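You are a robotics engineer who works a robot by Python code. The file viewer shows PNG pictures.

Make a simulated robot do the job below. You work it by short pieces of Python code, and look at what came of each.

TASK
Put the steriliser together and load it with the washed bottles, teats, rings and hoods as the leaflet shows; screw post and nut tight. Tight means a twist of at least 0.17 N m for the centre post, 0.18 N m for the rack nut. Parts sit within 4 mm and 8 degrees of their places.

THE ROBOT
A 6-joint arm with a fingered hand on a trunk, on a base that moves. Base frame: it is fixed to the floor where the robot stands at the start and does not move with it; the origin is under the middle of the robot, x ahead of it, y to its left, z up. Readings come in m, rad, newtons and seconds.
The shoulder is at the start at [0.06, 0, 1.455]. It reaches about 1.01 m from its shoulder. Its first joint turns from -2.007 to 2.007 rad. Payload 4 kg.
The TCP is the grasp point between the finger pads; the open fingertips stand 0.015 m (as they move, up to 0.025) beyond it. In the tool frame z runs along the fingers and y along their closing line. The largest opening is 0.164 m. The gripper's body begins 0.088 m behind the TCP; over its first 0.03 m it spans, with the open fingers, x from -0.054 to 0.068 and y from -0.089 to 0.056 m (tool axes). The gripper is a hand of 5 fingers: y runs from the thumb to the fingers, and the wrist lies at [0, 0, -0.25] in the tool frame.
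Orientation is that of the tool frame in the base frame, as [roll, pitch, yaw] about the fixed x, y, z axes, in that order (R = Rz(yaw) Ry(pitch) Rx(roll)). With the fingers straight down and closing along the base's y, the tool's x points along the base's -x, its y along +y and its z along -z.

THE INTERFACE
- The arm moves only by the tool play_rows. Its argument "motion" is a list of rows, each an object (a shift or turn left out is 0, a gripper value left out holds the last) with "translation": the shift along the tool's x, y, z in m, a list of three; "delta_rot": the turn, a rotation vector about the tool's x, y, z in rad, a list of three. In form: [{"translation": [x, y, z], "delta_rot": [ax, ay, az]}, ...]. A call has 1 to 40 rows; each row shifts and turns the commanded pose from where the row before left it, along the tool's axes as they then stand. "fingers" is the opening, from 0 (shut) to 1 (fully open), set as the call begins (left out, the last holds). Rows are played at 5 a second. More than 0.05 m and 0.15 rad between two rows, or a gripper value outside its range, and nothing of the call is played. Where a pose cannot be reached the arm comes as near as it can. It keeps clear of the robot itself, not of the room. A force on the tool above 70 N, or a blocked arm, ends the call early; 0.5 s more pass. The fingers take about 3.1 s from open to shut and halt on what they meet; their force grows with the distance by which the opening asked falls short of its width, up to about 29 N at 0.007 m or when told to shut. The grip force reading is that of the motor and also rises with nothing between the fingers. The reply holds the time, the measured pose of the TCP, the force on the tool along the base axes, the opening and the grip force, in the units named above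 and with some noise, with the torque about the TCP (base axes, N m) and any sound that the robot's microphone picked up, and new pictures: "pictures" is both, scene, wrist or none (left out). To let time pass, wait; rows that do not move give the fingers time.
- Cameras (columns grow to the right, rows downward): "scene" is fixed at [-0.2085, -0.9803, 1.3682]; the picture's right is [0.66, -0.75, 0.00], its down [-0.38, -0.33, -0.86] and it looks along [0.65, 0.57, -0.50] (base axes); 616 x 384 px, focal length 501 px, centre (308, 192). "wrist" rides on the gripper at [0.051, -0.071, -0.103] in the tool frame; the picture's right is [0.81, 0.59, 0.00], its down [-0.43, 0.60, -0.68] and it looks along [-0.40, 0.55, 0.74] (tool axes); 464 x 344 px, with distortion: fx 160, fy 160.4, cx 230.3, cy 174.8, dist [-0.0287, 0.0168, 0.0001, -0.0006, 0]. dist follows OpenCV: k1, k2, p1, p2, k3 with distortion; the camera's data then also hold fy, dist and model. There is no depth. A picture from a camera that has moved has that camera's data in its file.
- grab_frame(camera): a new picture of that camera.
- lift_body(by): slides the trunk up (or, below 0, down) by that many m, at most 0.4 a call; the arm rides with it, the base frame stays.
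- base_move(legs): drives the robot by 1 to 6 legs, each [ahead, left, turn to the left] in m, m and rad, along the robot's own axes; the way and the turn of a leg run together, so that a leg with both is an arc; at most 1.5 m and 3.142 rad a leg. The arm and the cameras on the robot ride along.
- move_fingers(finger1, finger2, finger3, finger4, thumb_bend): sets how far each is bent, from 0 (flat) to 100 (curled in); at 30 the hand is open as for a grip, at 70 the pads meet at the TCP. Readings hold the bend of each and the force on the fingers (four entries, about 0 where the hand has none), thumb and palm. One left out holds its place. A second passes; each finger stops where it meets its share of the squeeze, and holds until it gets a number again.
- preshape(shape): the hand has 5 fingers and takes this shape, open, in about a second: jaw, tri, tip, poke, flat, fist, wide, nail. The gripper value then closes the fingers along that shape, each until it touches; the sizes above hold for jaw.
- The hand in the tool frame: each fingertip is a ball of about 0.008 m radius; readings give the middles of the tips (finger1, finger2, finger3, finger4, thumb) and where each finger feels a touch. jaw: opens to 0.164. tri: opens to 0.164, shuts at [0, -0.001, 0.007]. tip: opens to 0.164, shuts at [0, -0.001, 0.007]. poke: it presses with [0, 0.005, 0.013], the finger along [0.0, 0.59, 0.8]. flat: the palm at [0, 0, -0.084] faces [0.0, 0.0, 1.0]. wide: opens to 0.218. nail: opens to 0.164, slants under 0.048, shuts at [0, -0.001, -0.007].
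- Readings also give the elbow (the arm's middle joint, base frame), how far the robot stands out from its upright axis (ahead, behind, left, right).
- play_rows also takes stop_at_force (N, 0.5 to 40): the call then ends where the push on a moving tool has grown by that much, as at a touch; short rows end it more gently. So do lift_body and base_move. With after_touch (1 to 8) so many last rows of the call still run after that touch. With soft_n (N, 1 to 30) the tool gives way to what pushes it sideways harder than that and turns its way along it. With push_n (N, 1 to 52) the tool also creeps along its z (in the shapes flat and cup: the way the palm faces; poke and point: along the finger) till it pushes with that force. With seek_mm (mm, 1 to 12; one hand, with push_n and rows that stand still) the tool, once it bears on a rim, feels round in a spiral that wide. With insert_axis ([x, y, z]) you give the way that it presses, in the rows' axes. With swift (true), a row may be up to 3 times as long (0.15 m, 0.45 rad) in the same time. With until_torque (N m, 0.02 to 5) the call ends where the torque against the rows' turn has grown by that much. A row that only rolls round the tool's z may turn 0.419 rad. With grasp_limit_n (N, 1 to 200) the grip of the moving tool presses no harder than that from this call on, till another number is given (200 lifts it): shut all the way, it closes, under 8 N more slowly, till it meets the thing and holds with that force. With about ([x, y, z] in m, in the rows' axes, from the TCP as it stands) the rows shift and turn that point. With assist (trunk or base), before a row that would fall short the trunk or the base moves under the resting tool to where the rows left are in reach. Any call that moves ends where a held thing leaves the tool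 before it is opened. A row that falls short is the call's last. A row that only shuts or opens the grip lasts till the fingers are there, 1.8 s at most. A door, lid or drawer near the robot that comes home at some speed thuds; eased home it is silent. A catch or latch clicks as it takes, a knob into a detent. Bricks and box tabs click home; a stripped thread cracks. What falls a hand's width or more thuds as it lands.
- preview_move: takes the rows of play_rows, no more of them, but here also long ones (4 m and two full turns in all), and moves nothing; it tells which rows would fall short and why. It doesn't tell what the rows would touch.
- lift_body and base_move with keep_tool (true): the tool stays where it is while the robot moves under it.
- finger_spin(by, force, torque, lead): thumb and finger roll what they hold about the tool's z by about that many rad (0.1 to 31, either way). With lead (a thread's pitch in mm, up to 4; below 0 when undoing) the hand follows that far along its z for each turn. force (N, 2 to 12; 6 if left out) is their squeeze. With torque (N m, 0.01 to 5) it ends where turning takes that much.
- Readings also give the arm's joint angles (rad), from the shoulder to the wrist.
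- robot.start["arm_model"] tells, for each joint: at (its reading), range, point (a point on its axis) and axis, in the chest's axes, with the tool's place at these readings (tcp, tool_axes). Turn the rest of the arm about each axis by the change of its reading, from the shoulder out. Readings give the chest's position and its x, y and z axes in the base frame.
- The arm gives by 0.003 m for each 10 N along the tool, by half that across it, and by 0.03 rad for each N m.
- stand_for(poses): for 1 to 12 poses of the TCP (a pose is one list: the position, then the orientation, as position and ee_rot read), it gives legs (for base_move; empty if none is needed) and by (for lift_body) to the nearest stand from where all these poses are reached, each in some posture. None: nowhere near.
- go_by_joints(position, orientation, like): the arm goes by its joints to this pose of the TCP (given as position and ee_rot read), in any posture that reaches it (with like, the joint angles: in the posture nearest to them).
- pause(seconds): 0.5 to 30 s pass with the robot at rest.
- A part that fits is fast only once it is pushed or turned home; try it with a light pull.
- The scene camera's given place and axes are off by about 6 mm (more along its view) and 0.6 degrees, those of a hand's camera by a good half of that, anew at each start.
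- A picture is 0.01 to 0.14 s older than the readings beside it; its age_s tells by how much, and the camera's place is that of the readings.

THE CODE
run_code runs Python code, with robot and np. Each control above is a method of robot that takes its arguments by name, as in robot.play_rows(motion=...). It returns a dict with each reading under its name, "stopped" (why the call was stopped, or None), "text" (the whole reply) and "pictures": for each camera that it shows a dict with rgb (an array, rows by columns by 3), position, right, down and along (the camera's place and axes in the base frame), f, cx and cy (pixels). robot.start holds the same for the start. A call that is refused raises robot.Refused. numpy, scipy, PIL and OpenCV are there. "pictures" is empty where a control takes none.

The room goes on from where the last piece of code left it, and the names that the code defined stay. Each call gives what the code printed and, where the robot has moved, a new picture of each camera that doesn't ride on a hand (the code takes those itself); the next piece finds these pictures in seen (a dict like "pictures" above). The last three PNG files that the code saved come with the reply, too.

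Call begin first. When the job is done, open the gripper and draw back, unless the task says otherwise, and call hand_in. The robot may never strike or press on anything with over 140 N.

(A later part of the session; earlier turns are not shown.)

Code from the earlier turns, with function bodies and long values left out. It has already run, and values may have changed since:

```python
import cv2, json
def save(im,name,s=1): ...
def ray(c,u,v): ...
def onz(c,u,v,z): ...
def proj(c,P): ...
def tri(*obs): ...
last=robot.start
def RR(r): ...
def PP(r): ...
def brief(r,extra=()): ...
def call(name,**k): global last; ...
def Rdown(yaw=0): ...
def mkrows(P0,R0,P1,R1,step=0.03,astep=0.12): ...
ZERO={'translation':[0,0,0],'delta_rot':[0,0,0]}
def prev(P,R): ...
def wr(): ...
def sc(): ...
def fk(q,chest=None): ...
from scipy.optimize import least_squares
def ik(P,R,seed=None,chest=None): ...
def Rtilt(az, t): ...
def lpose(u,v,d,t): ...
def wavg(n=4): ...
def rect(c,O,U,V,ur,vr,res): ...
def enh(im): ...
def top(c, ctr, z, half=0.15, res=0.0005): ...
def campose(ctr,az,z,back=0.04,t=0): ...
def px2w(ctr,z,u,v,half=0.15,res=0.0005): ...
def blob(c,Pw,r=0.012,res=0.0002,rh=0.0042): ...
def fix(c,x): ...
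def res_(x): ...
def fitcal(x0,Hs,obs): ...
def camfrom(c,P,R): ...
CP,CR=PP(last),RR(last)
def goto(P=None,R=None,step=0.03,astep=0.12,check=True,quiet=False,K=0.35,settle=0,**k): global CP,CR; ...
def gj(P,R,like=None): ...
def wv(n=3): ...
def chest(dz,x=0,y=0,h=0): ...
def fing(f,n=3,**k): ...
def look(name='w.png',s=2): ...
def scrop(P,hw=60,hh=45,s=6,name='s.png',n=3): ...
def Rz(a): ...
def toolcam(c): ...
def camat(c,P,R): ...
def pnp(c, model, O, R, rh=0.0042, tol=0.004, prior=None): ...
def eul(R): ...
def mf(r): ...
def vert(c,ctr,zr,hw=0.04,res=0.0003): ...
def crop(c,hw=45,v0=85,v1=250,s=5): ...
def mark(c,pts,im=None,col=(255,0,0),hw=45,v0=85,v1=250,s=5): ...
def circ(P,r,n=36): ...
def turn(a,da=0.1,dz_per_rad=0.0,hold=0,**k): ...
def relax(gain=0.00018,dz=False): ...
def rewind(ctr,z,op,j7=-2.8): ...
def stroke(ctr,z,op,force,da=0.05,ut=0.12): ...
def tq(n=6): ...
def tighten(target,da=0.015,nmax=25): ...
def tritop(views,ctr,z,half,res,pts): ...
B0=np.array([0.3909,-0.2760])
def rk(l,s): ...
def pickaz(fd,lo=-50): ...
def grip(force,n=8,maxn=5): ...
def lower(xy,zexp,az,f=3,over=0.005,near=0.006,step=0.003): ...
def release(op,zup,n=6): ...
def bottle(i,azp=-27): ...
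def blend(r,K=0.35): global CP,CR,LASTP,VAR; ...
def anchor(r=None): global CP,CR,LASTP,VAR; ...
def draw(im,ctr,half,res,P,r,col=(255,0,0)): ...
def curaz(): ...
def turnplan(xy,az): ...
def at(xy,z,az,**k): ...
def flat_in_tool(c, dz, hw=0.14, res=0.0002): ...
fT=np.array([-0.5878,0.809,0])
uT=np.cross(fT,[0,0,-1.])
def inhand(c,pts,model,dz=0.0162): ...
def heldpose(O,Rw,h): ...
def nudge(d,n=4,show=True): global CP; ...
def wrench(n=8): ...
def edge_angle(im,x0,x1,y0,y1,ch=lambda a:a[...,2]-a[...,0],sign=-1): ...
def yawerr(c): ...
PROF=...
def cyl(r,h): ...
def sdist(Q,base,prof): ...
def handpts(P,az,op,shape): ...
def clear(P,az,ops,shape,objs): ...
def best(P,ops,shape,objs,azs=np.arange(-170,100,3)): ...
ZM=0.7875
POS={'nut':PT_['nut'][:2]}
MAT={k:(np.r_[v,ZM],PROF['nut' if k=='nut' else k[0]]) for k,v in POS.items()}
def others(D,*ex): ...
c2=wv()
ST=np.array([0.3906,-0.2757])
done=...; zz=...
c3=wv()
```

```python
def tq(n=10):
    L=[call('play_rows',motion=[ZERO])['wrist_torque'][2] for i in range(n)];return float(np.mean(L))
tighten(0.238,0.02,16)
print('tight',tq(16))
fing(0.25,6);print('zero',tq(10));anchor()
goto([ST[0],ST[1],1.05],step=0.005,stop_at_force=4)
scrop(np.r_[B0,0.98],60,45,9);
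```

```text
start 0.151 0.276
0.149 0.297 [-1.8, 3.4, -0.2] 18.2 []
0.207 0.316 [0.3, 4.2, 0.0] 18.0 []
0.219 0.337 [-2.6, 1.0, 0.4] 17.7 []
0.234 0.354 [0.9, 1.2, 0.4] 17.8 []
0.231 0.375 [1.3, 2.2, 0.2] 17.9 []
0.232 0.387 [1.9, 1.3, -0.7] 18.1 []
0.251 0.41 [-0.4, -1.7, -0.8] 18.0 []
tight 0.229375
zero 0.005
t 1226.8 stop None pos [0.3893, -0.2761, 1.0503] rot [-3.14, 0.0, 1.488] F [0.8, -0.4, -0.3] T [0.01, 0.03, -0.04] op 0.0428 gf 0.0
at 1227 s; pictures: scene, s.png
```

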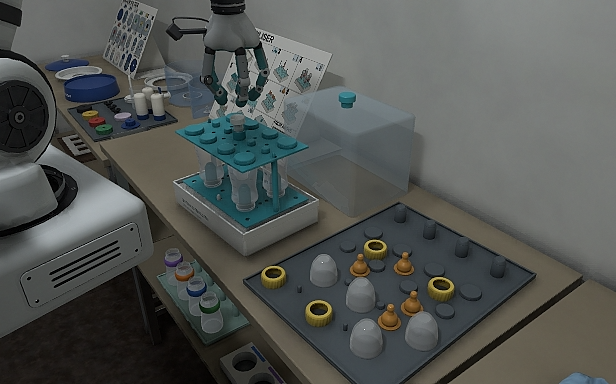

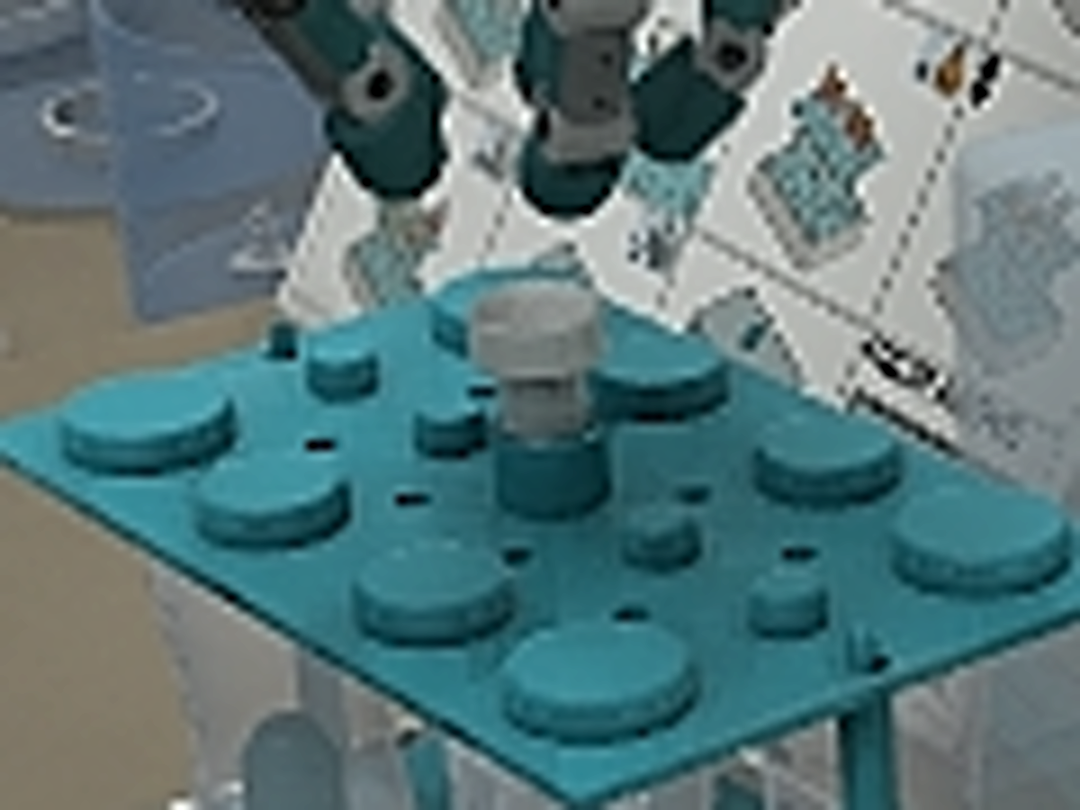

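```python
call('preshape',shape='wide');call('preshape',shape='fist')
TV=[]
for cxy,az in ((rk(0,0.075),-7),(rk(-0.1,0),83),(rk(0.0,-0.075),-175),(rk(0.1,0),-97),(rk(0.05,0.06),-7),(rk(-0.05,0.06),-7)):
    P,R=campose(cxy,az,1.16,0);at(P,P[2],az,quiet=True,settle=2);TV.append(wv())
UYW=83.2;UB=B0.copy()
def seats(UB,UYW):
    f=lambda l,s:UB+(Rz(UYW)@np.array([l,s,0]))[:2]
    S={}
    for a in(1,-1):
        S['Ti',a]=f(a*0.0392,0);S['To',a]=f(a*0.083,0)
        for b in(1,-1): S['R',a,b]=f(a*0.032,b*0.0515);S['H',a,b]=f(a*0.0865,b*0.0495)
    return S
SEAT=seats(UB,UYW)
ims=[]
for c in TV:
    im=top(c,B0,0.967,0.13,0.0004)
    for k,xy in SEAT.items(): im=draw(im,B0,0.13,0.0004,xy,{'T':0.0065,'R':0.015,'H':0.0185}[k[0][0]])
    ims.append(im)
save(np.vstack([np.hstack(ims[:3]),np.hstack(ims[3:])]),'r.png')
```

```text
at 1253 s; pictures: scene, r.png
```

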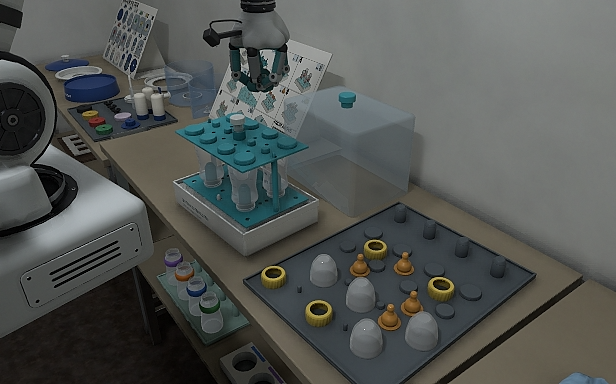

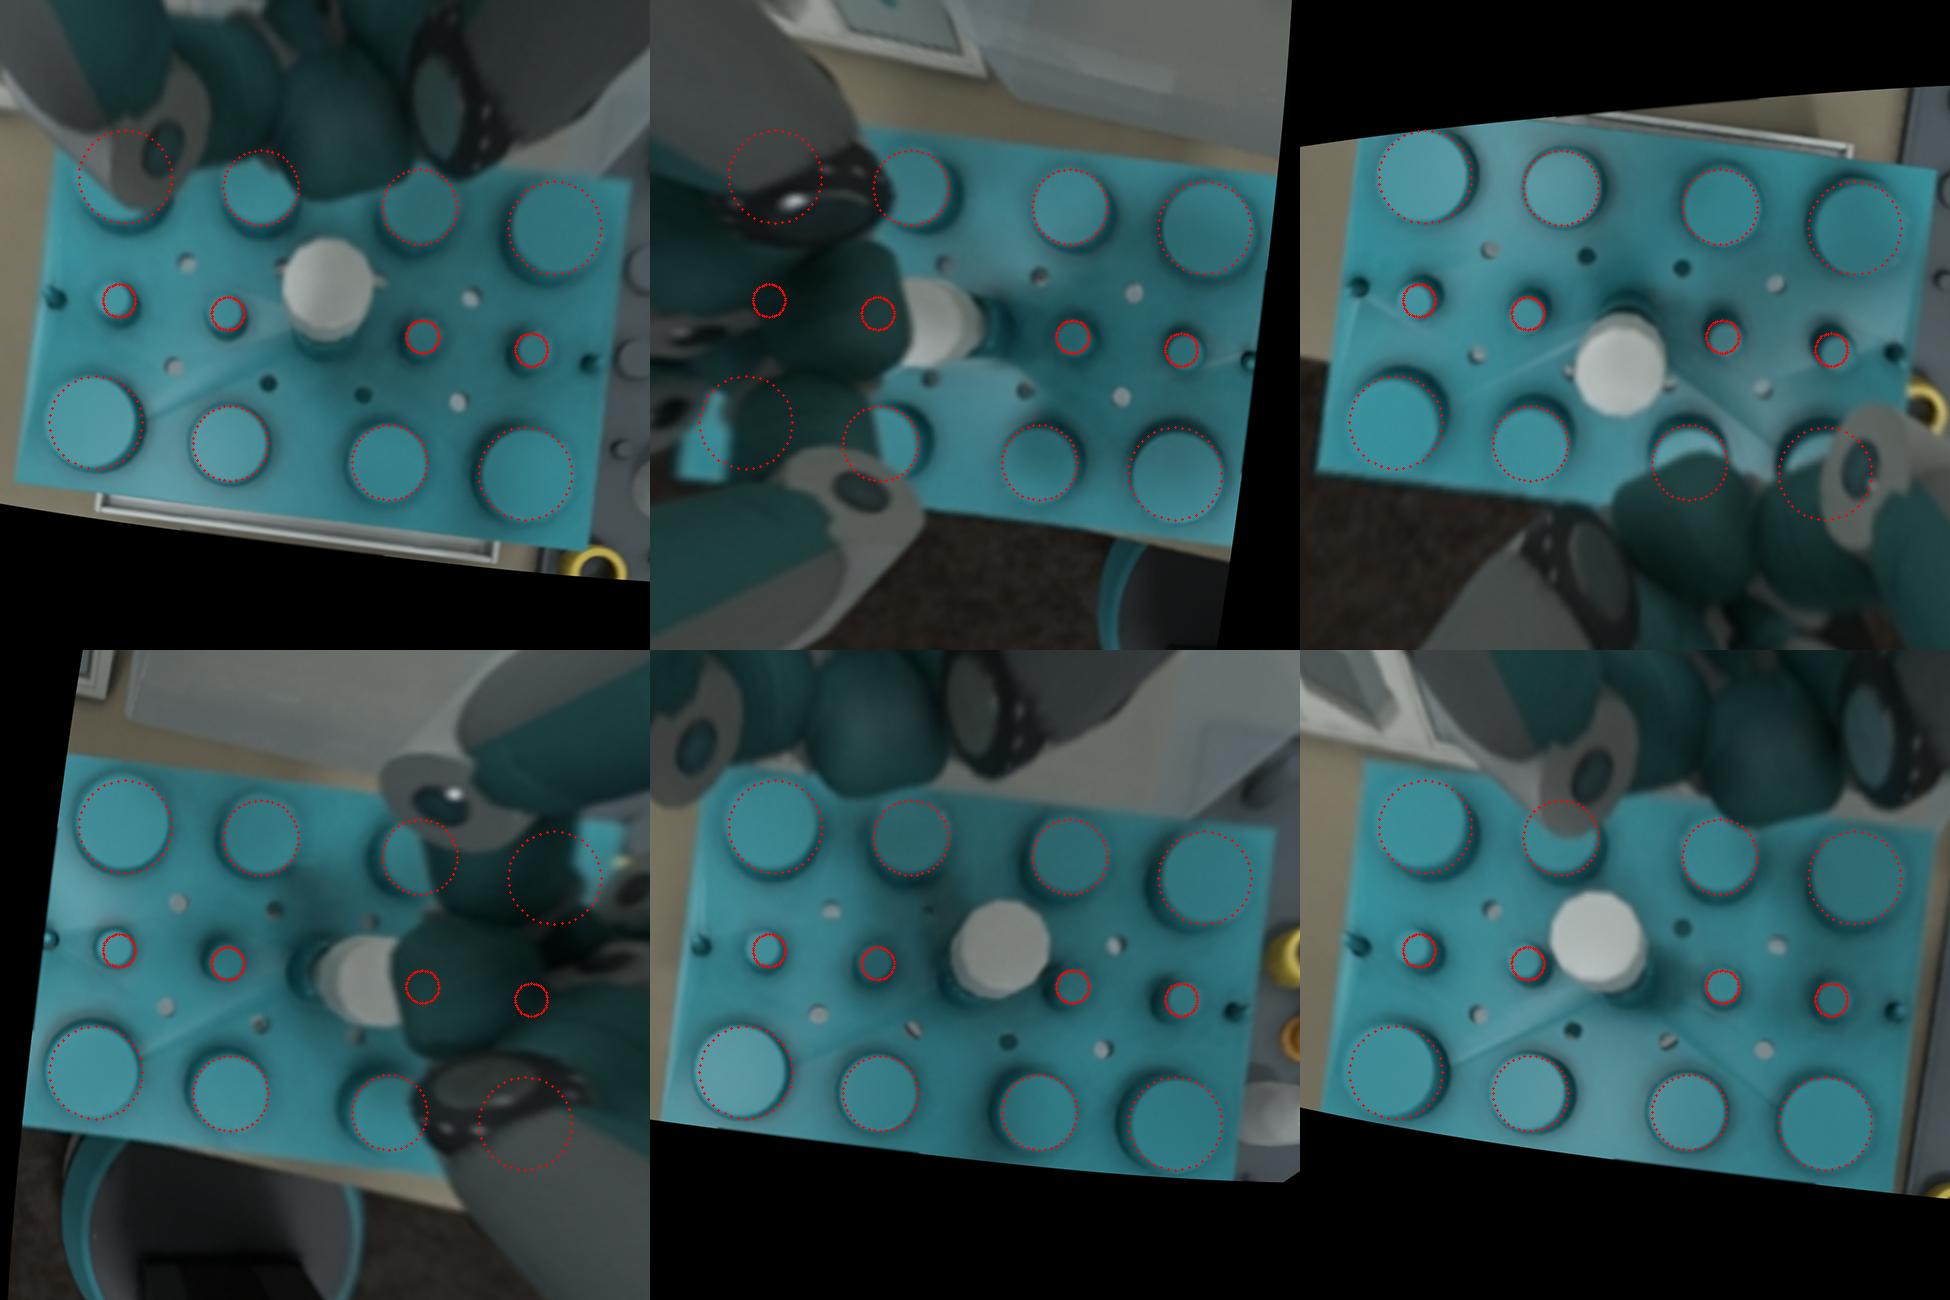

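```python
UB=np.array([0.3908,-0.2755]);SEAT=seats(UB,UYW);ZU=0.959
RACK={'nut':(np.r_[UB,ZU+0.0175],PROF['nut']),'hub':(np.r_[UB,ZU],cyl(0.014,0.018))}
for a in(1,-1): RACK['pin',a]=(np.r_[UB+(Rz(UYW)@np.array([a*0.111,0,0]))[:2],ZU],cyl(0.003,0.01))
for k,xy in SEAT.items(): RACK[k]=(np.r_[xy,ZU],cyl({'T':0.0085,'R':0.017,'H':0.0205}[k[0][0]],0.008))
def put(D,k): D[k]=(np.r_[SEAT[k],ZU],PROF[k[0][0]])
def fmt(L): return [(a,float(c),k) for a,c,k in L]
D=dict(RACK)
for k in (('Ti',1),('Ti',-1),('To',1),('To',-1)):
    for sh in('jaw','tri'): print(k,sh,fmt(best(np.r_[SEAT[k],ZU+0.036],(0.009,0.019),sh,others(D,k))))
    put(D,k)
for k in (('R',1,-1),('R',-1,-1),('R',1,1),('R',-1,1)):
    for sh in('jaw','tri'): print(k,sh,fmt(best(np.r_[SEAT[k],ZU+0.018],(0.044,0.052),sh,others(D,k))))
    put(D,k)
for k in (('H',1,-1),('H',-1,-1),('H',1,1),('H',-1,1)):
    for sh in('jaw','tri'): print(k,sh,fmt(best(np.r_[SEAT[k],ZU+0.024],(0.046,0.055),sh,others(D,k))))
    put(D,k)
```

```text
('Ti', 1) jaw [(-134, -2.1, 'nut'), (-62, -2.1, 'nut'), (10, -2.1, 'nut'), (82, -2.1, 'nut')]
('Ti', 1) tri [(-26, 13.4, 'nut'), (97, 5.6, 'nut'), (-134, -2.1, 'nut')]
('Ti', -1) jaw [(-170, -2.1, 'nut'), (-98, -2.1, 'nut'), (-26, -2.1, 'nut'), (46, -2.1, 'nut'), (97, -11.1, 'nut')]
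('Ti', -1) tri [(-62, 13.4, 'nut'), (-170, -0.7, 'nut'), (46, -2.1, 'nut'), (97, -11.1, 'nut')]
('To', 1) jaw [(-131, 12.9, ('pin', 1)), (-59, 12.9, ('pin', 1)), (13, 12.9, ('pin', 1)), (85, 12.9, ('pin', 1))]
('To', 1) tri [(-53, 16.5, ('H', 1, 1)), (-8, 13.8, ('pin', 1)), (97, 13.4, ('pin', 1)), (-131, 12.9, ('pin', 1))]
('To', -1) jaw [(-167, 12.9, ('pin', -1)), (-95, 12.9, ('pin', -1)), (-23, 12.9, ('pin', -1)), (49, 12.9, ('pin', -1)), (97, 3.7, ('Ti', -1))]
('To', -1) tri [(-32, 16.5, ('H', -1, 1)), (-77, 13.9, ('pin', -1)), (-167, 12.9, ('pin', -1)), (49, 12.9, ('pin', -1)), (97, 3.7, ('Ti', -1))]
('R', 1, -1) jaw [(-107, -0.8, ('Ti', 1)), (-35, -0.8, ('Ti', 1)), (37, -0.8, ('Ti', 1)), (-134, -4.6, ('Ti', 1)), (-62, -4.6, ('Ti', 1))]
('R', 1, -1) tri [(-80, 5.0, ('Ti', 1)), (52, 3.7, ('R', -1, -1)), (-35, -0.8, ('Ti', 1)), (-170, -9.3, 'nut')]
('R', -1, -1) jaw [(-119, -4.2, ('R', 1, -1)), (-47, -4.2, ('R', 1, -1)), (25, -4.2, ('R', 1, -1)), (97, -4.2, ('R', 1, -1)), (-167, -4.5, ('H', -1, -1))]
('R', -1, -1) tri [(-14, 1.3, ('R', 1, -1)), (-50, -1.1, ('Ti', -1)), (-152, -2.4, ('H', -1, -1)), (-116, -3.0, ('R', 1, -1)), (28, -3.0, ('R', 1, -1))]
('R', 1, 1) jaw [(-158, -1.1, ('Ti', 1)), (-86, -1.1, ('Ti', 1)), (-14, -1.1, ('Ti', 1)), (58, -1.1, ('Ti', 1)), (-131, -4.5, ('H', 1, 1))]
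('R', 1, 1) tri [(-170, 3.5, ('R', -1, 1)), (46, 3.5, ('R', -1, 1)), (-86, -1.1, ('Ti', 1)), (-14, -1.1, ('Ti', 1)), (-59, -4.1, 'nut')]
('R', -1, 1) jaw [(-146, -4.4, ('R', 1, 1)), (-74, -4.4, ('R', 1, 1)), (-2, -4.4, ('R', 1, 1)), (70, -4.4, ('R', 1, 1)), (-170, -4.6, ('Ti', -1))]
('R', -1, 1) tri [(-71, -0.8, ('Ti', -1)), (-113, -2.5, ('H', -1, 1)), (-149, -3.3, ('R', 1, 1)), (67, -3.3, ('R', 1, 1)), (97, -4.2, ('R', 1, 1))]
('H', 1, -1) jaw [(-131, 2.3, ('To', 1)), (-59, 2.3, ('To', 1)), (13, 2.3, ('To', 1)), (85, 2.3, ('To', 1)), (-104, -8.8, ('R', 1, -1))]
('H', 1, -1) tri [(-11, 6.0, ('Ti', 1)), (10, 4.4, ('Ti', 1)), (-131, 2.7, ('R', 1, -1)), (-68, -2.5, ('R', 1, -1)), (76, -2.5, ('R', 1, -1))]
('H', -1, -1) jaw [(-170, 2.4, ('R', -1, -1)), (-98, 2.4, ('R', -1, -1)), (-26, 2.4, ('R', -1, -1)), (46, 2.4, ('R', -1, -1)), (-125, -8.7, ('R', -1, -1))]
('H', -1, -1) tri [(-74, 5.9, ('To', -1)), (-95, 4.1, ('Ti', -1)), (46, 2.4, ('R', -1, -1)), (-164, -2.7, 'nut'), (-20, -2.7, 'nut')]
('H', 1, 1) jaw [(-134, 2.4, ('R', 1, 1)), (-62, 2.4, ('R', 1, 1)), (10, 2.4, ('R', 1, 1)), (82, 2.4, ('R', 1, 1)), (-161, -8.7, ('R', 1, 1))]
('H', 1, 1) tri [(-38, 5.9, ('To', 1)), (-59, 4.1, ('Ti', 1)), (85, 4.1, ('Ti', 1)), (-134, 2.4, ('R', 1, 1)), (16, -2.7, 'nut')]
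('H', -1, 1) jaw [(-167, 2.3, ('To', -1)), (-95, 2.3, ('To', -1)), (-23, 2.3, ('To', -1)), (49, 2.3, ('To', -1)), (97, -8.3, ('R', -1, 1))]
('H', -1, 1) tri [(-47, 6.0, ('Ti', -1)), (-170, 4.4, ('Ti', -1)), (-26, 3.9, ('To', -1)), (49, 2.7, ('R', -1, 1)), (-104, -2.5, ('R', -1, 1))]
at 1253 s; pictures: none, as the robot has not moved
```

```python
DT=dict(RACK)
for k in (('Ti',1),('Ti',-1),('To',1),('To',-1)): put(DT,k)
azs=np.arange(-184,151,2)
for hz in (0.020,0.023,0.025):
    print('TCP height',hz)
    for k in (('R',1,-1),('R',-1,-1),('R',1,1),('R',-1,1)):
        for second in (0,1):
            D=dict(DT)
            if second: put(D,('R',-k[1],k[2]))
            print(k,'second' if second else 'first ',fmt(best(np.r_[SEAT[k],ZU+hz],(0.044,0.050),'tri',others(D,k),azs))[:3])
```

```text
TCP height 0.02
('R', 1, -1) first  [(-80, 6.7, ('Ti', 1)), (50, 5.7, ('R', -1, -1)), (-180, -1.2, ('Ti', 1))]
('R', 1, -1) second [(-70, 2.5, ('Ti', 1)), (66, -0.5, ('R', -1, -1)), (-114, -1.1, ('R', -1, -1))]
('R', -1, -1) first  [(-4, 6.8, ('To', -1)), (-136, 5.8, ('R', 1, -1)), (-50, -0.8, ('Ti', -1))]
('R', -1, -1) second [(-14, 2.6, ('R', 1, -1)), (-152, -0.5, ('H', -1, -1)), (-50, -0.8, ('Ti', -1))]
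('R', 1, 1) first  [(-184, 6.8, ('To', 1)), (44, 5.8, ('R', -1, 1)), (-86, -0.8, ('Ti', 1))]
('R', 1, 1) second [(28, -0.5, ('H', 1, 1)), (-14, -0.8, ('Ti', 1)), (130, -0.8, ('Ti', 1))]
('R', -1, 1) first  [(100, 6.7, ('Ti', -1)), (-130, 5.7, ('R', 1, 1)), (-72, -1.2, ('Ti', -1))]
('R', -1, 1) second [(110, 2.5, ('Ti', -1)), (-114, -0.5, ('R', 1, 1)), (-150, -1.1, ('R', 1, 1))]
TCP height 0.023
('R', 1, -1) first  [(-80, 8.5, ('To', 1)), (-94, 7.9, ('R', -1, -1)), (50, 7.6, ('H', 1, -1))]
('R', 1, -1) second [(-72, 4.0, ('R', -1, -1)), (68, 1.6, ('H', 1, -1)), (-116, 1.2, ('H', 1, -1))]
('R', -1, -1) first  [(-6, 8.6, ('To', -1)), (8, 7.9, ('R', 1, -1)), (-134, 7.5, ('H', -1, -1))]
('R', -1, -1) second [(-14, 4.0, ('Ti', -1)), (-154, 1.6, ('H', -1, -1)), (-114, 1.3, ('H', -1, -1))]
('R', 1, 1) first  [(-184, 7.9, ('To', 1)), (-172, 7.9, ('R', -1, 1)), (46, 7.5, ('H', 1, 1))]
('R', 1, 1) second [(26, 1.6, ('H', 1, 1)), (-150, 1.3, ('H', 1, 1)), (66, 1.3, ('H', 1, 1))]
('R', -1, 1) first  [(100, 8.5, ('To', -1)), (86, 7.9, ('R', 1, 1)), (-130, 7.6, ('H', -1, 1))]
('R', -1, 1) second [(108, 4.0, ('R', 1, 1)), (-112, 1.6, ('H', -1, 1)), (-152, 1.2, ('H', -1, 1))]
TCP height 0.025
('R', 1, -1) first  [(-80, 9.2, ('To', 1)), (-94, 8.8, ('To', 1)), (50, 8.8, ('H', 1, -1))]
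('R', 1, -1) second [(-72, 4.5, ('Ti', 1)), (68, 3.3, ('R', -1, -1)), (-118, 2.9, ('H', 1, -1))]
('R', -1, -1) first  [(-6, 9.3, ('To', -1)), (8, 8.7, ('To', -1)), (-134, 8.7, ('H', -1, -1))]
('R', -1, -1) second [(-12, 4.3, ('R', 1, -1)), (-154, 3.4, ('H', -1, -1)), (-112, 3.0, ('H', -1, -1))]
('R', 1, 1) first  [(-172, 8.7, ('To', 1)), (46, 8.7, ('H', 1, 1)), (-184, 8.6, ('To', 1))]
('R', 1, 1) second [(26, 3.4, ('H', 1, 1)), (-148, 3.0, ('H', 1, 1)), (68, 3.0, ('H', 1, 1))]
('R', -1, 1) first  [(100, 9.2, ('To', -1)), (86, 8.8, ('To', -1)), (-130, 8.8, ('H', -1, 1))]
('R', -1, 1) second [(108, 4.5, ('Ti', -1)), (-112, 3.3, ('R', 1, 1)), (-154, 2.9, ('H', -1, 1))]
at 1253 s; pictures: none, as the robot has not moved
```

```python
del MAT['nut']
at((0.36,-0.50),1.07,-47,quiet=True)
at((0.40,-0.64),1.05,-47,quiet=True)
call('preshape',shape='tri');fing(0.135,6)
k='T1';az=-47
at(POS[k],0.90,az,quiet=True,settle=2)
at(POS[k],0.85,az,quiet=True,step=0.01,settle=2)
at(POS[k],ZM+0.0345,az,step=0.003,stop_at_force=2.5,settle=2);print(last['finger forces'],last['fingertips'])
c0=look();scrop(np.r_[POS[k],0.83],60,50,8);
```

```text
t 1268.6 stop None pos [0.4436, -0.6396, 0.8214] rot [-3.139, -0.004, 1.379] F [0.1, 0.0, 0.6] T [-0.01, -0.01, -0.01] op 0.0227 gf 0.1
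[0.1, 0.1, 0.0, 0.0, 0.1, 0.0] [[0.1127, -0.0375, -0.0106], [0.0106, 0.0149, 0.0059], [-0.0105, 0.0157, 0.0068], [-0.1129, -0.037, -0.0113], [-0.0005, -0.0195, 0.0058]]
at 1269 s; pictures: scene, w.png, s.png
```

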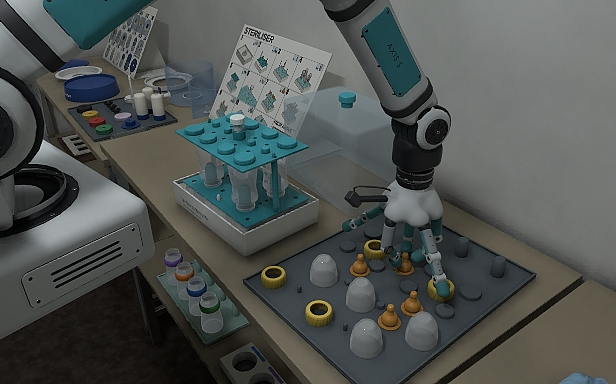

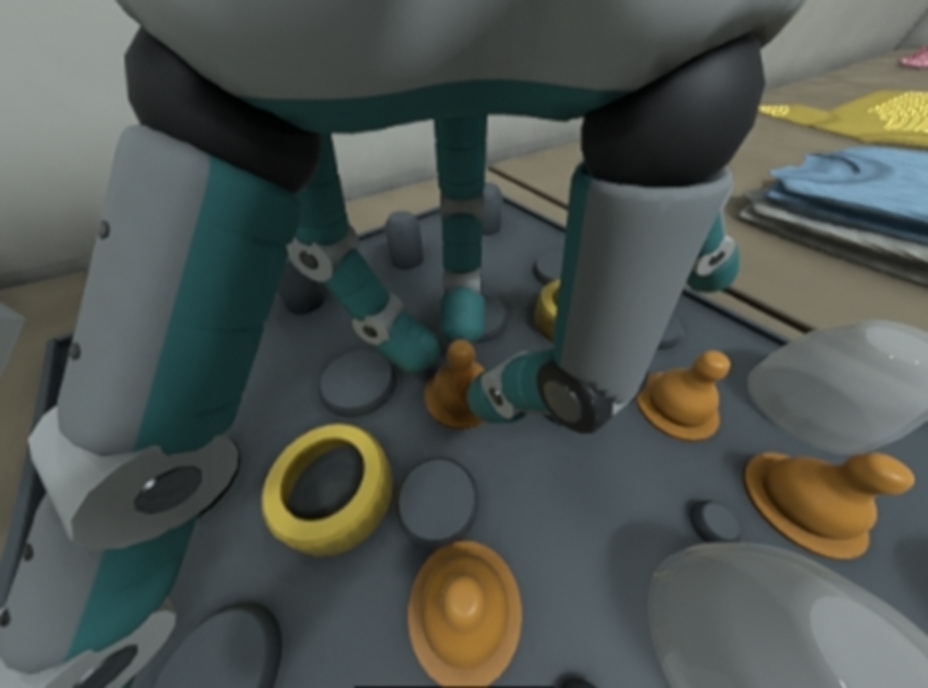

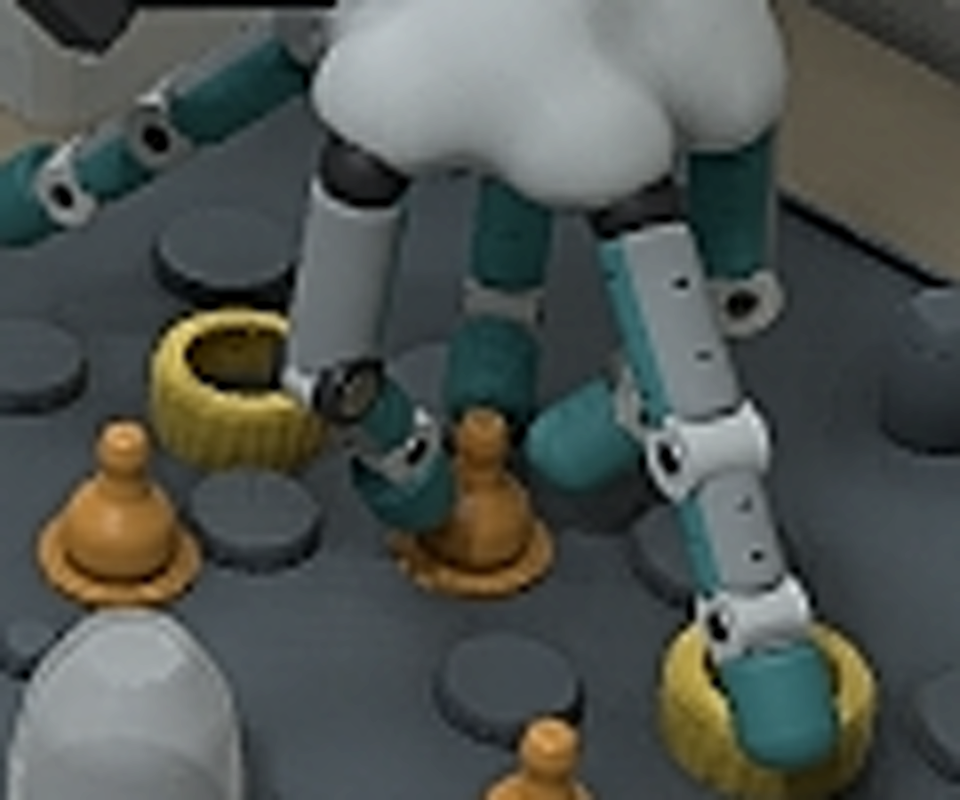

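```python
r=grip(6,n=10,maxn=8);print(r['fingertips'],r.get('touch'))
c1=wv()
r=goto(CP+[0,0,0.025],step=0.003,stop_at_force=4,settle=2)
c2=wv()
save(np.hstack([crop(c,35,150,230,8) for c in (c0,c1,c2)]),'w.png');scrop(np.r_[POS[k],0.83],40,35,11);
```

```text
t 1271.6 stop None pos [0.4436, -0.6396, 0.8214] rot [-3.139, -0.004, 1.379] F [-0.2, -0.2, -1.3] T [0.04, 0.0, -0.04] op 0.0077 gf 5.9 finger forces:[0.0, 3.4, 3.0, 0.0, 4.9, 0.1]
[[0.0963, -0.0309, 0.002], [0.0071, 0.0084, 0.0057], [-0.0072, 0.0115, 0.0061], [-0.0894, -0.0298, 0.0052], [0.0002, -0.0102, 0.0061]] [None, [0.0028, 0.0048, 0.0057], [-0.0029, 0.0057, 0.0062], None, [-0.0008, -0.0055, 0.0063]]
t 1274.0 stop None pos [0.4437, -0.6408, 0.8468] rot [-3.139, -0.004, 1.379] F [0.2, -0.2, -0.5] T [-0.02, -0.02, 0.01] op 0.0076 gf 6.0
at 1274 s; pictures: scene, w.png, s.png
```

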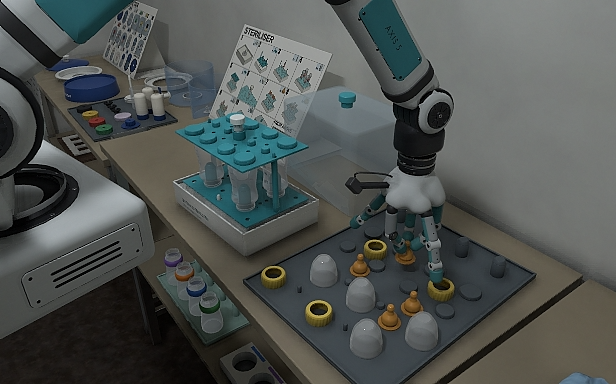

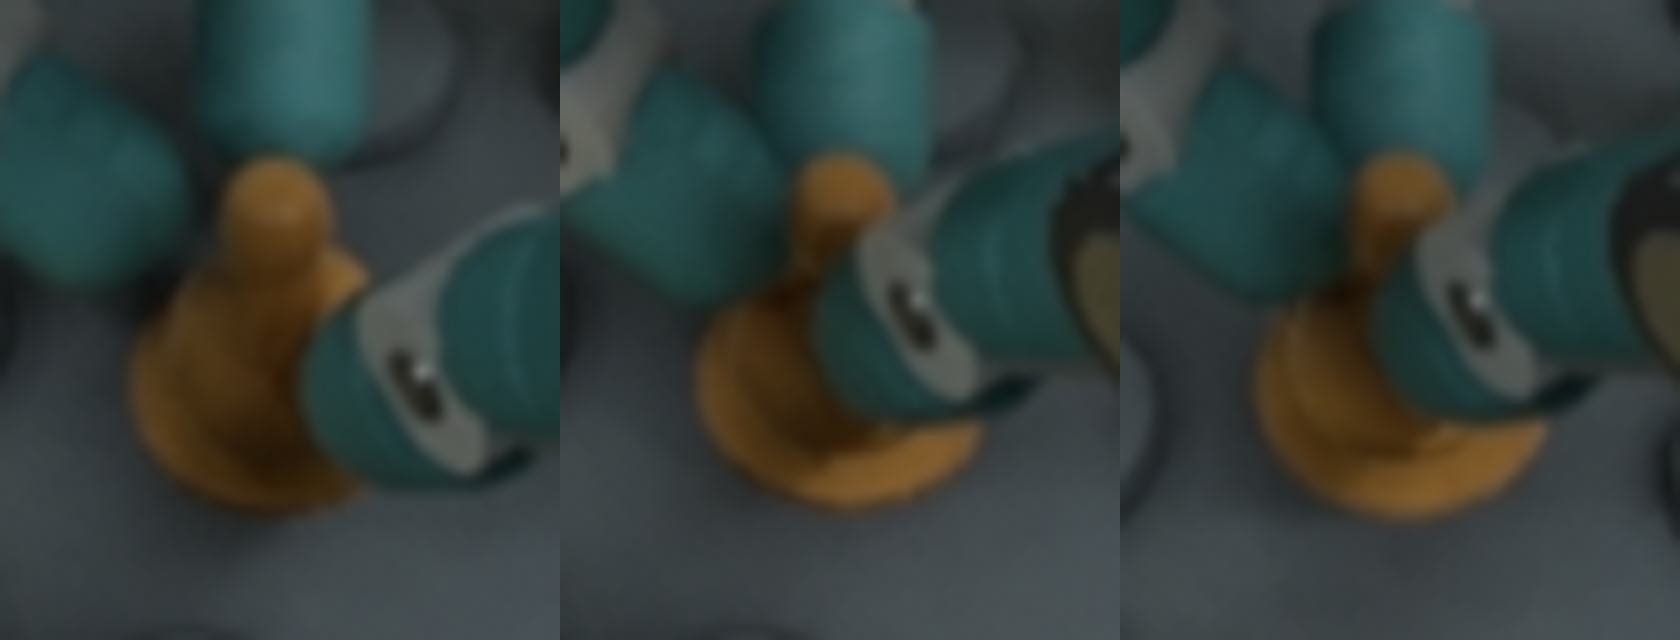

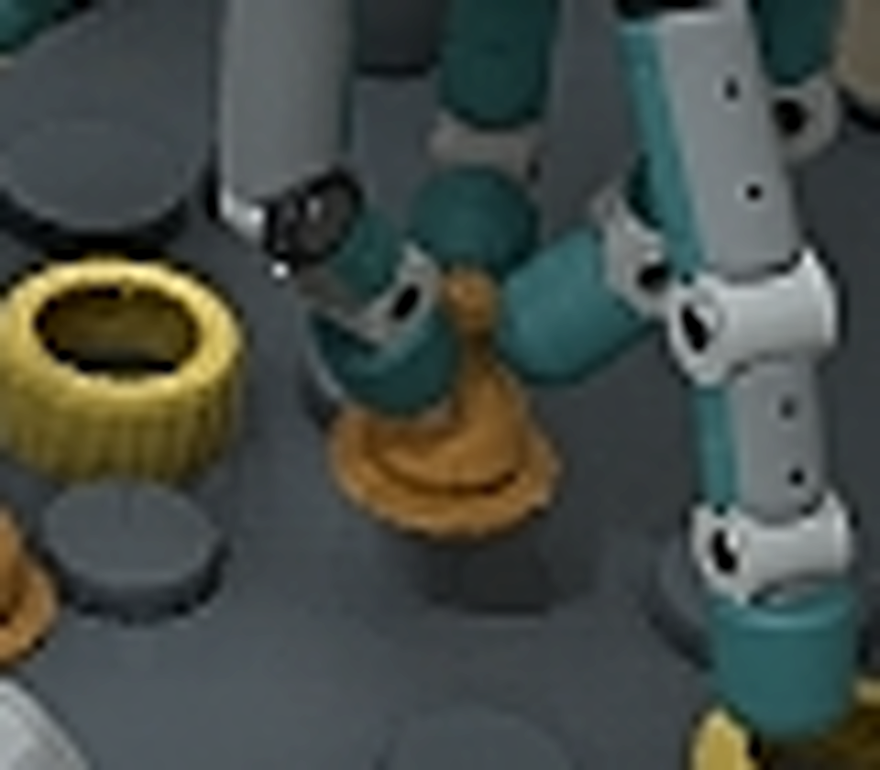

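```python
print(last['bend'],last['fingertips'])
goto(CP+[0,0,0.04],step=0.01,quiet=True)
r=call('move_fingers',finger1=0,finger4=0);brief(r,['bend','finger forces','fingertips'])
def handview(c,dz,hw=0.04,res=0.0002):
    return rect(toolcam(c),np.array([0,0,dz]),uT,fT,(-hw,hw),(-hw,hw),res)
def fitrim(c,dz,r0,chan,angs,hw=0.04,res=0.0002,span=0.006,fixr=False):
    im=handview(c,dz,hw,res);g=cv2.GaussianBlur(chan(im.astype(np.float32)),(0,0),1.5);ctr_=np.zeros(2)
    for it in range(3):
        pts=[]
        for a in np.radians(angs):
            rr=np.arange(r0-span,r0+span,res/2);xy=ctr_+rr[:,None]*np.array([np.cos(a),np.sin(a)])
            v=cv2.remap(g,((xy[:,0]+hw)/res).astype(np.float32)[None],((hw-xy[:,1])/res).astype(np.float32)[None],cv2.INTER_LINEAR)[0]
            d=-np.gradient(v);pts.append(xy[np.argmax(d)])
        pts=np.array(pts)
        o=least_squares(lambda x:np.r_[np.linalg.norm(pts-x[:2],axis=1)-x[2],(x[2]-r0)*(20 if fixr else 0.01)],np.r_[ctr_,r0],loss='cauchy',f_scale=0.0004,x_scale=0.001);ctr_=o.x[:2]
    im=np.ascontiguousarray(np.clip(im*1.5,0,255).astype(np.uint8))
    for p_ in pts: cv2.circle(im,(int((p_[0]+hw)/res),int((hw-p_[1])/res)),1,(255,0,0),-1)
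    cv2.circle(im,(int((ctr_[0]+hw)/res),int((hw-ctr_[1])/res)),int(o.x[2]/res),(255,255,255),1);cv2.drawMarker(im,(int(hw/res),int(hw/res)),(255,0,0),cv2.MARKER_CROSS,10,1)
    return o.x,im
orange=lambda a:(a[...,0]-a[...,2])/(a.sum(2)+30)
c3=wv();ims=[]
for c in (c0,c1,c2,c3):
    x,im=fitrim(c,0.0325,0.018,orange,np.arange(165,325,5));print(x*1000);ims.append(im)
save(np.hstack(ims),'w.png');scrop(PP(last),50,40,10);
```

```text
[19.0, 68.0, 67.0, 27.0, 69.0] [[0.0973, -0.0319, 0.0016], [0.0064, 0.0103, 0.0065], [-0.0083, 0.0119, 0.0074], [-0.0894, -0.0298, 0.0052], [0.0002, -0.0102, 0.0061]]
t 1276.3 stop None pos [0.4438, -0.6396, 0.8868] rot [-3.139, -0.004, 1.379] F [-0.5, 0.2, -0.4] T [-0.04, 0.03, 0.02] op 0.0856 gf 5.1 bend:[18.0, 68.0, 68.0, 20.0, 69.0] finger forces:[0.0, 3.0, 3.2, 0.0, 4.3, 0.1] fingertips:[[0.0985, -0.0328, 0.0007], [0.0064, 0.0103, 0.0065], [-0.0068, 0.0113, 0.0071], [-0.0974, -0.0316, 0.0002], [0.0002, -0.0102, 0.0061]]
[-1.373   2.4491 18.4734]
[ 0.0291  3.7569 19.282 ]
[-0.2306  2.3796 19.017 ]
[ 0.3388  2.4683 18.5198]
at 1276 s; pictures: scene, w.png, s.png
```

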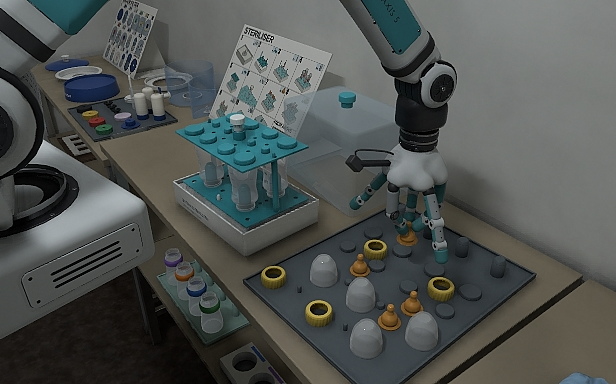

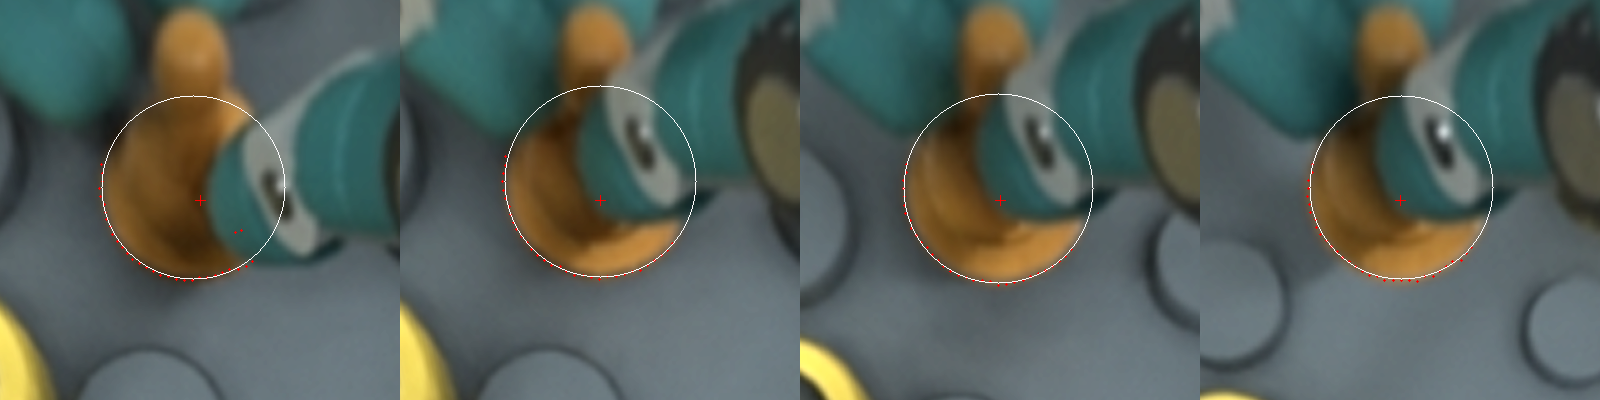

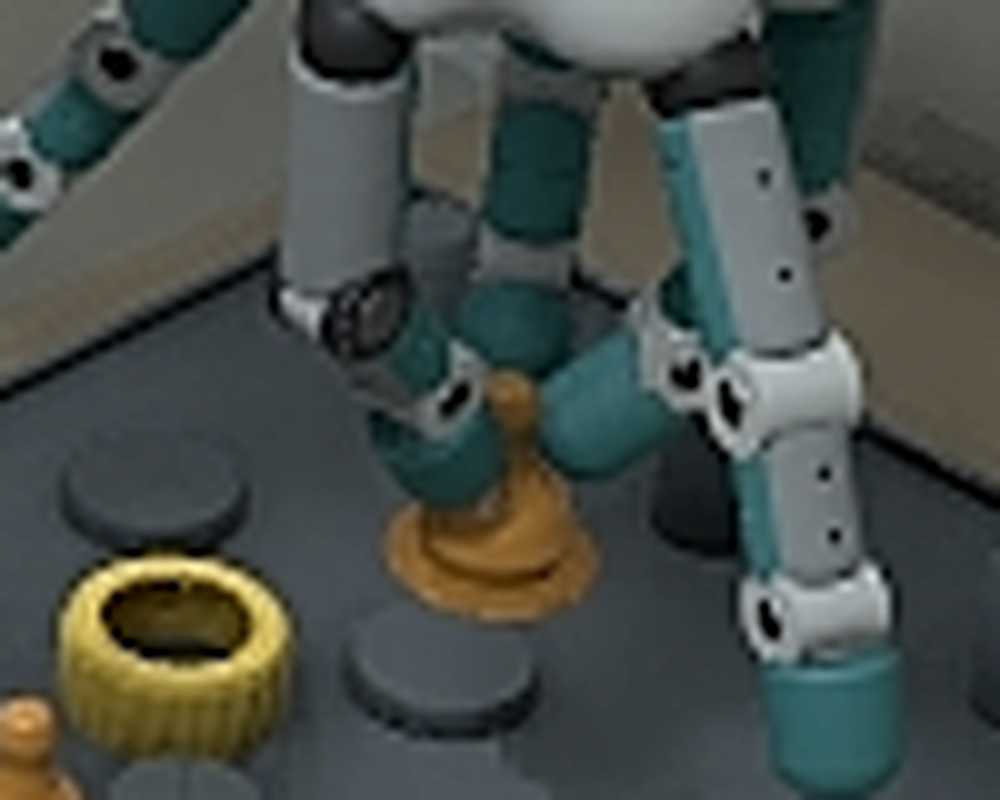

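```python
def off2w(az,uf): 
    f=np.array([np.cos(np.radians(az)),np.sin(np.radians(az))]);u=np.array([f[1],-f[0]]);return u*uf[0]+f*uf[1]
at((0.38,-0.62),1.07,-26,quiet=True,step=0.02);print(last['bend'])
s=('Ti',1);az=-26
at(SEAT[s],1.07,az,quiet=True,step=0.02,settle=2);print(last['bend'],last['finger forces'])
c4=wv();x,im=fitrim(c4,0.0325,0.0185,orange,np.arange(165,325,5),fixr=True);print(x*1000)
xy=SEAT[s]-off2w(az,x[:2]-[0,0.001])
at(xy,1.03,az,quiet=True,step=0.005,settle=2)
at(xy,ZU+0.034+0.013,az,step=0.002,settle=2,stop_at_force=2.5)
c5=wv();x,im2=fitrim(c5,0.0325,0.0185,orange,np.arange(165,325,5),fixr=True);print(x*1000)
save(np.hstack([im,im2]),'a.png');save(c5['rgb'][::-1,::-1],'w.png',2);scrop(np.r_[SEAT[s],0.985],45,35,11);
```

```text
[18.0, 68.0, 67.0, 20.0, 69.0]
[18.0, 68.0, 67.0, 20.0, 69.0] [0.1, 3.0, 3.2, 0.1, 4.2, 0.0]
[ 0.7982  2.8937 18.4983]
t 1289.2 stop None pos [0.3931, -0.2349, 1.0071] rot [-3.138, -0.002, 1.743] F [-0.5, 0.1, -0.4] T [-0.01, 0.01, -0.04] op 0.0856 gf 5.3
[ 0.4363  2.3156 18.4972]
at 1289 s; pictures: scene, a.png, w.png, s.png
```

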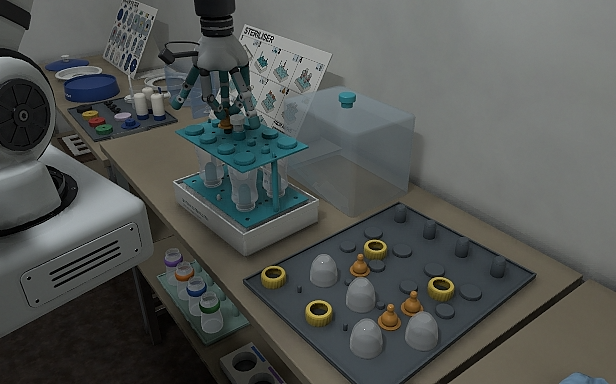

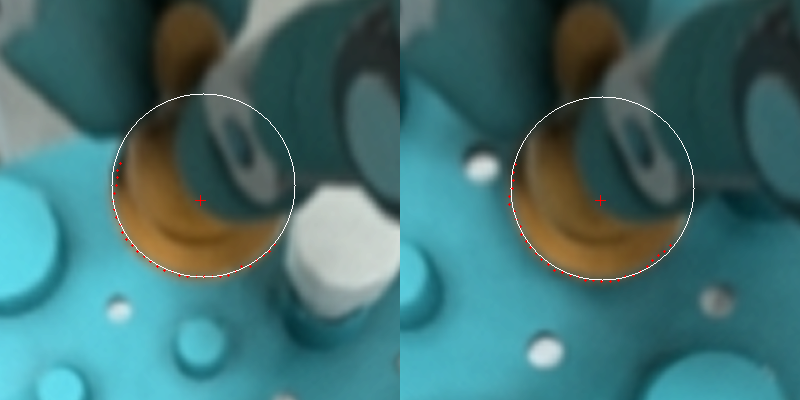

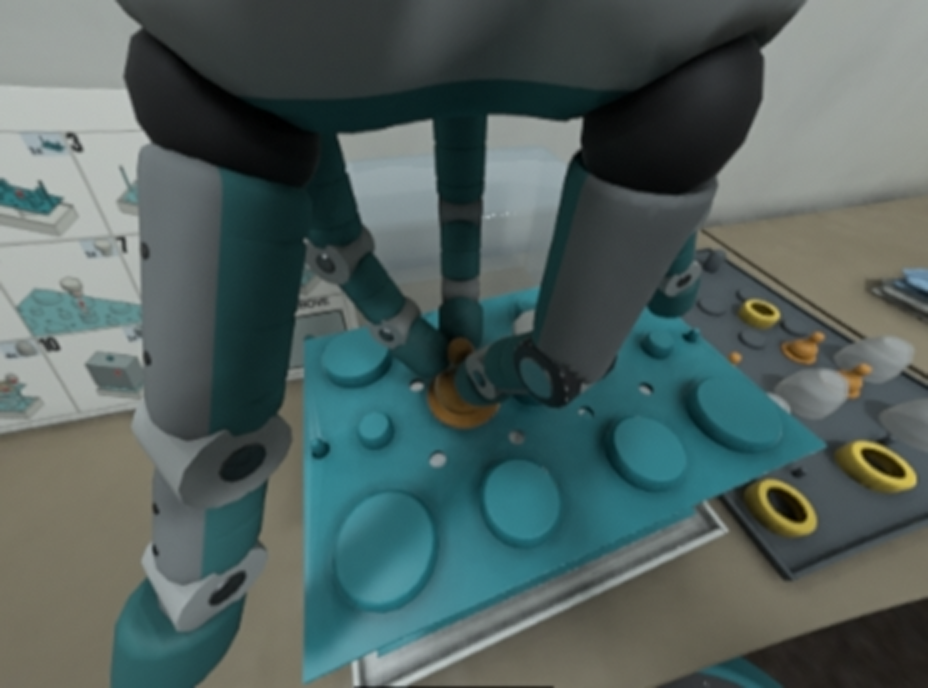

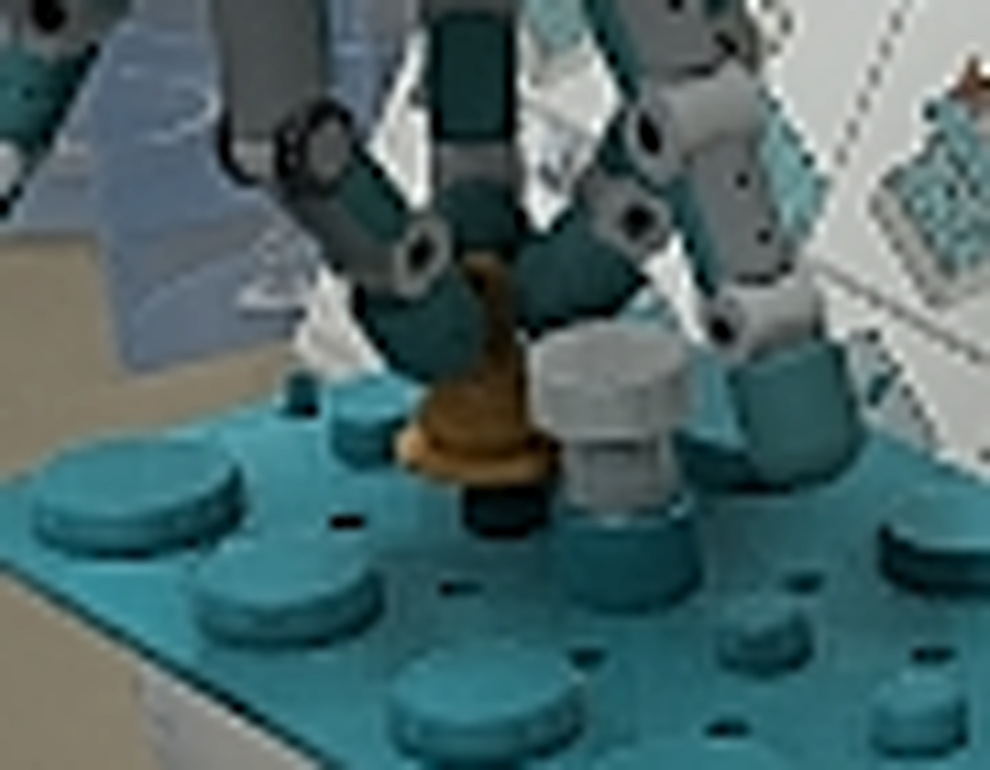

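```python
nudge([0.001,-0.001,0],2)
def sink(zmin,f=1.2,st=0.001,show=False):
    F0=np.array(mf(nudge([0,0,0],5,False)))
    while CP[2]>zmin:
        r=nudge([0,0,-st],3,show);d=np.array(mf(r))-F0
        if d[2]>f or np.hypot(*d[:2])>3: break
    print('sunk',r['position'],np.round(CP,4),'dF',d,r['finger forces']);return r
sink(ZU+0.034-0.003,show=True)
c6=wv();save(np.hstack([crop(c,40,150,240,8) for c in (c5,c6)]),'w.png');scrop(np.r_[SEAT[s],0.985],45,35,11);
```

```text
[0.3945, -0.2372, 1.007] F [0.06, -0.13, 0.23] T [-0.01, 0.01, 0.03] None
[0.3944, -0.2369, 1.0062] F [0.08, -0.06, -0.04] T [-0.01, 0.0, 0.01] None
[0.3952, -0.2347, 1.0047] F [0.21, -0.12, 0.28] T [-0.03, 0.02, -0.03] None
[0.3957, -0.2374, 1.0045] F [0.06, -0.01, -0.24] T [-0.03, 0.0, -0.01] None
[0.395, -0.2357, 1.0019] F [0.37, 0.42, 0.05] T [-0.02, 0.0, 0.02] None
[0.395, -0.2357, 1.002] F [-0.04, 0.05, 0.06] T [-0.01, -0.01, 0.01] None
[0.3957, -0.2376, 1.0019] F [-0.27, -0.1, -0.34] T [0.02, 0.05, 0.0] None
[0.3941, -0.2362, 0.9994] F [-0.38, -0.04, -0.14] T [0.01, -0.04, 0.01] None
[0.3949, -0.2358, 0.9984] F [-0.12, 0.03, -0.06] T [-0.02, 0.0, 0.03] None
[0.3952, -0.2362, 0.9981] F [-0.36, -0.2, -0.08] T [0.01, -0.06, 0.02] None
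[0.3948, -0.2366, 0.996] F [0.22, 0.1, 0.18] T [0.0, 0.01, 0.0] None
[0.3948, -0.2354, 0.9952] F [-0.28, 0.41, 0.04] T [-0.01, -0.01, -0.03] None
[0.3948, -0.2354, 0.9952] F [-0.23, 0.04, 0.05] T [-0.02, -0.04, 0.01] None
[0.3946, -0.2373, 0.9933] F [-0.49, -0.12, -0.12] T [0.0, 0.0, -0.02] None
[0.3957, -0.2369, 0.9918] F [-0.05, -0.04, 0.05] T [-0.01, -0.02, 0.03] None
[0.3967, -0.2365, 0.9914] F [-0.74, -0.46, 1.51] T [0.02, 0.0, -0.03] None
sunk [0.3967, -0.2365, 0.9914] [ 0.3948 -0.236   0.9913] dF [-0.76 -0.64  1.55] [0.0, 2.9, 3.2, 0.0, 4.7, 0.0]
at 1305 s; pictures: scene, w.png, s.png
```

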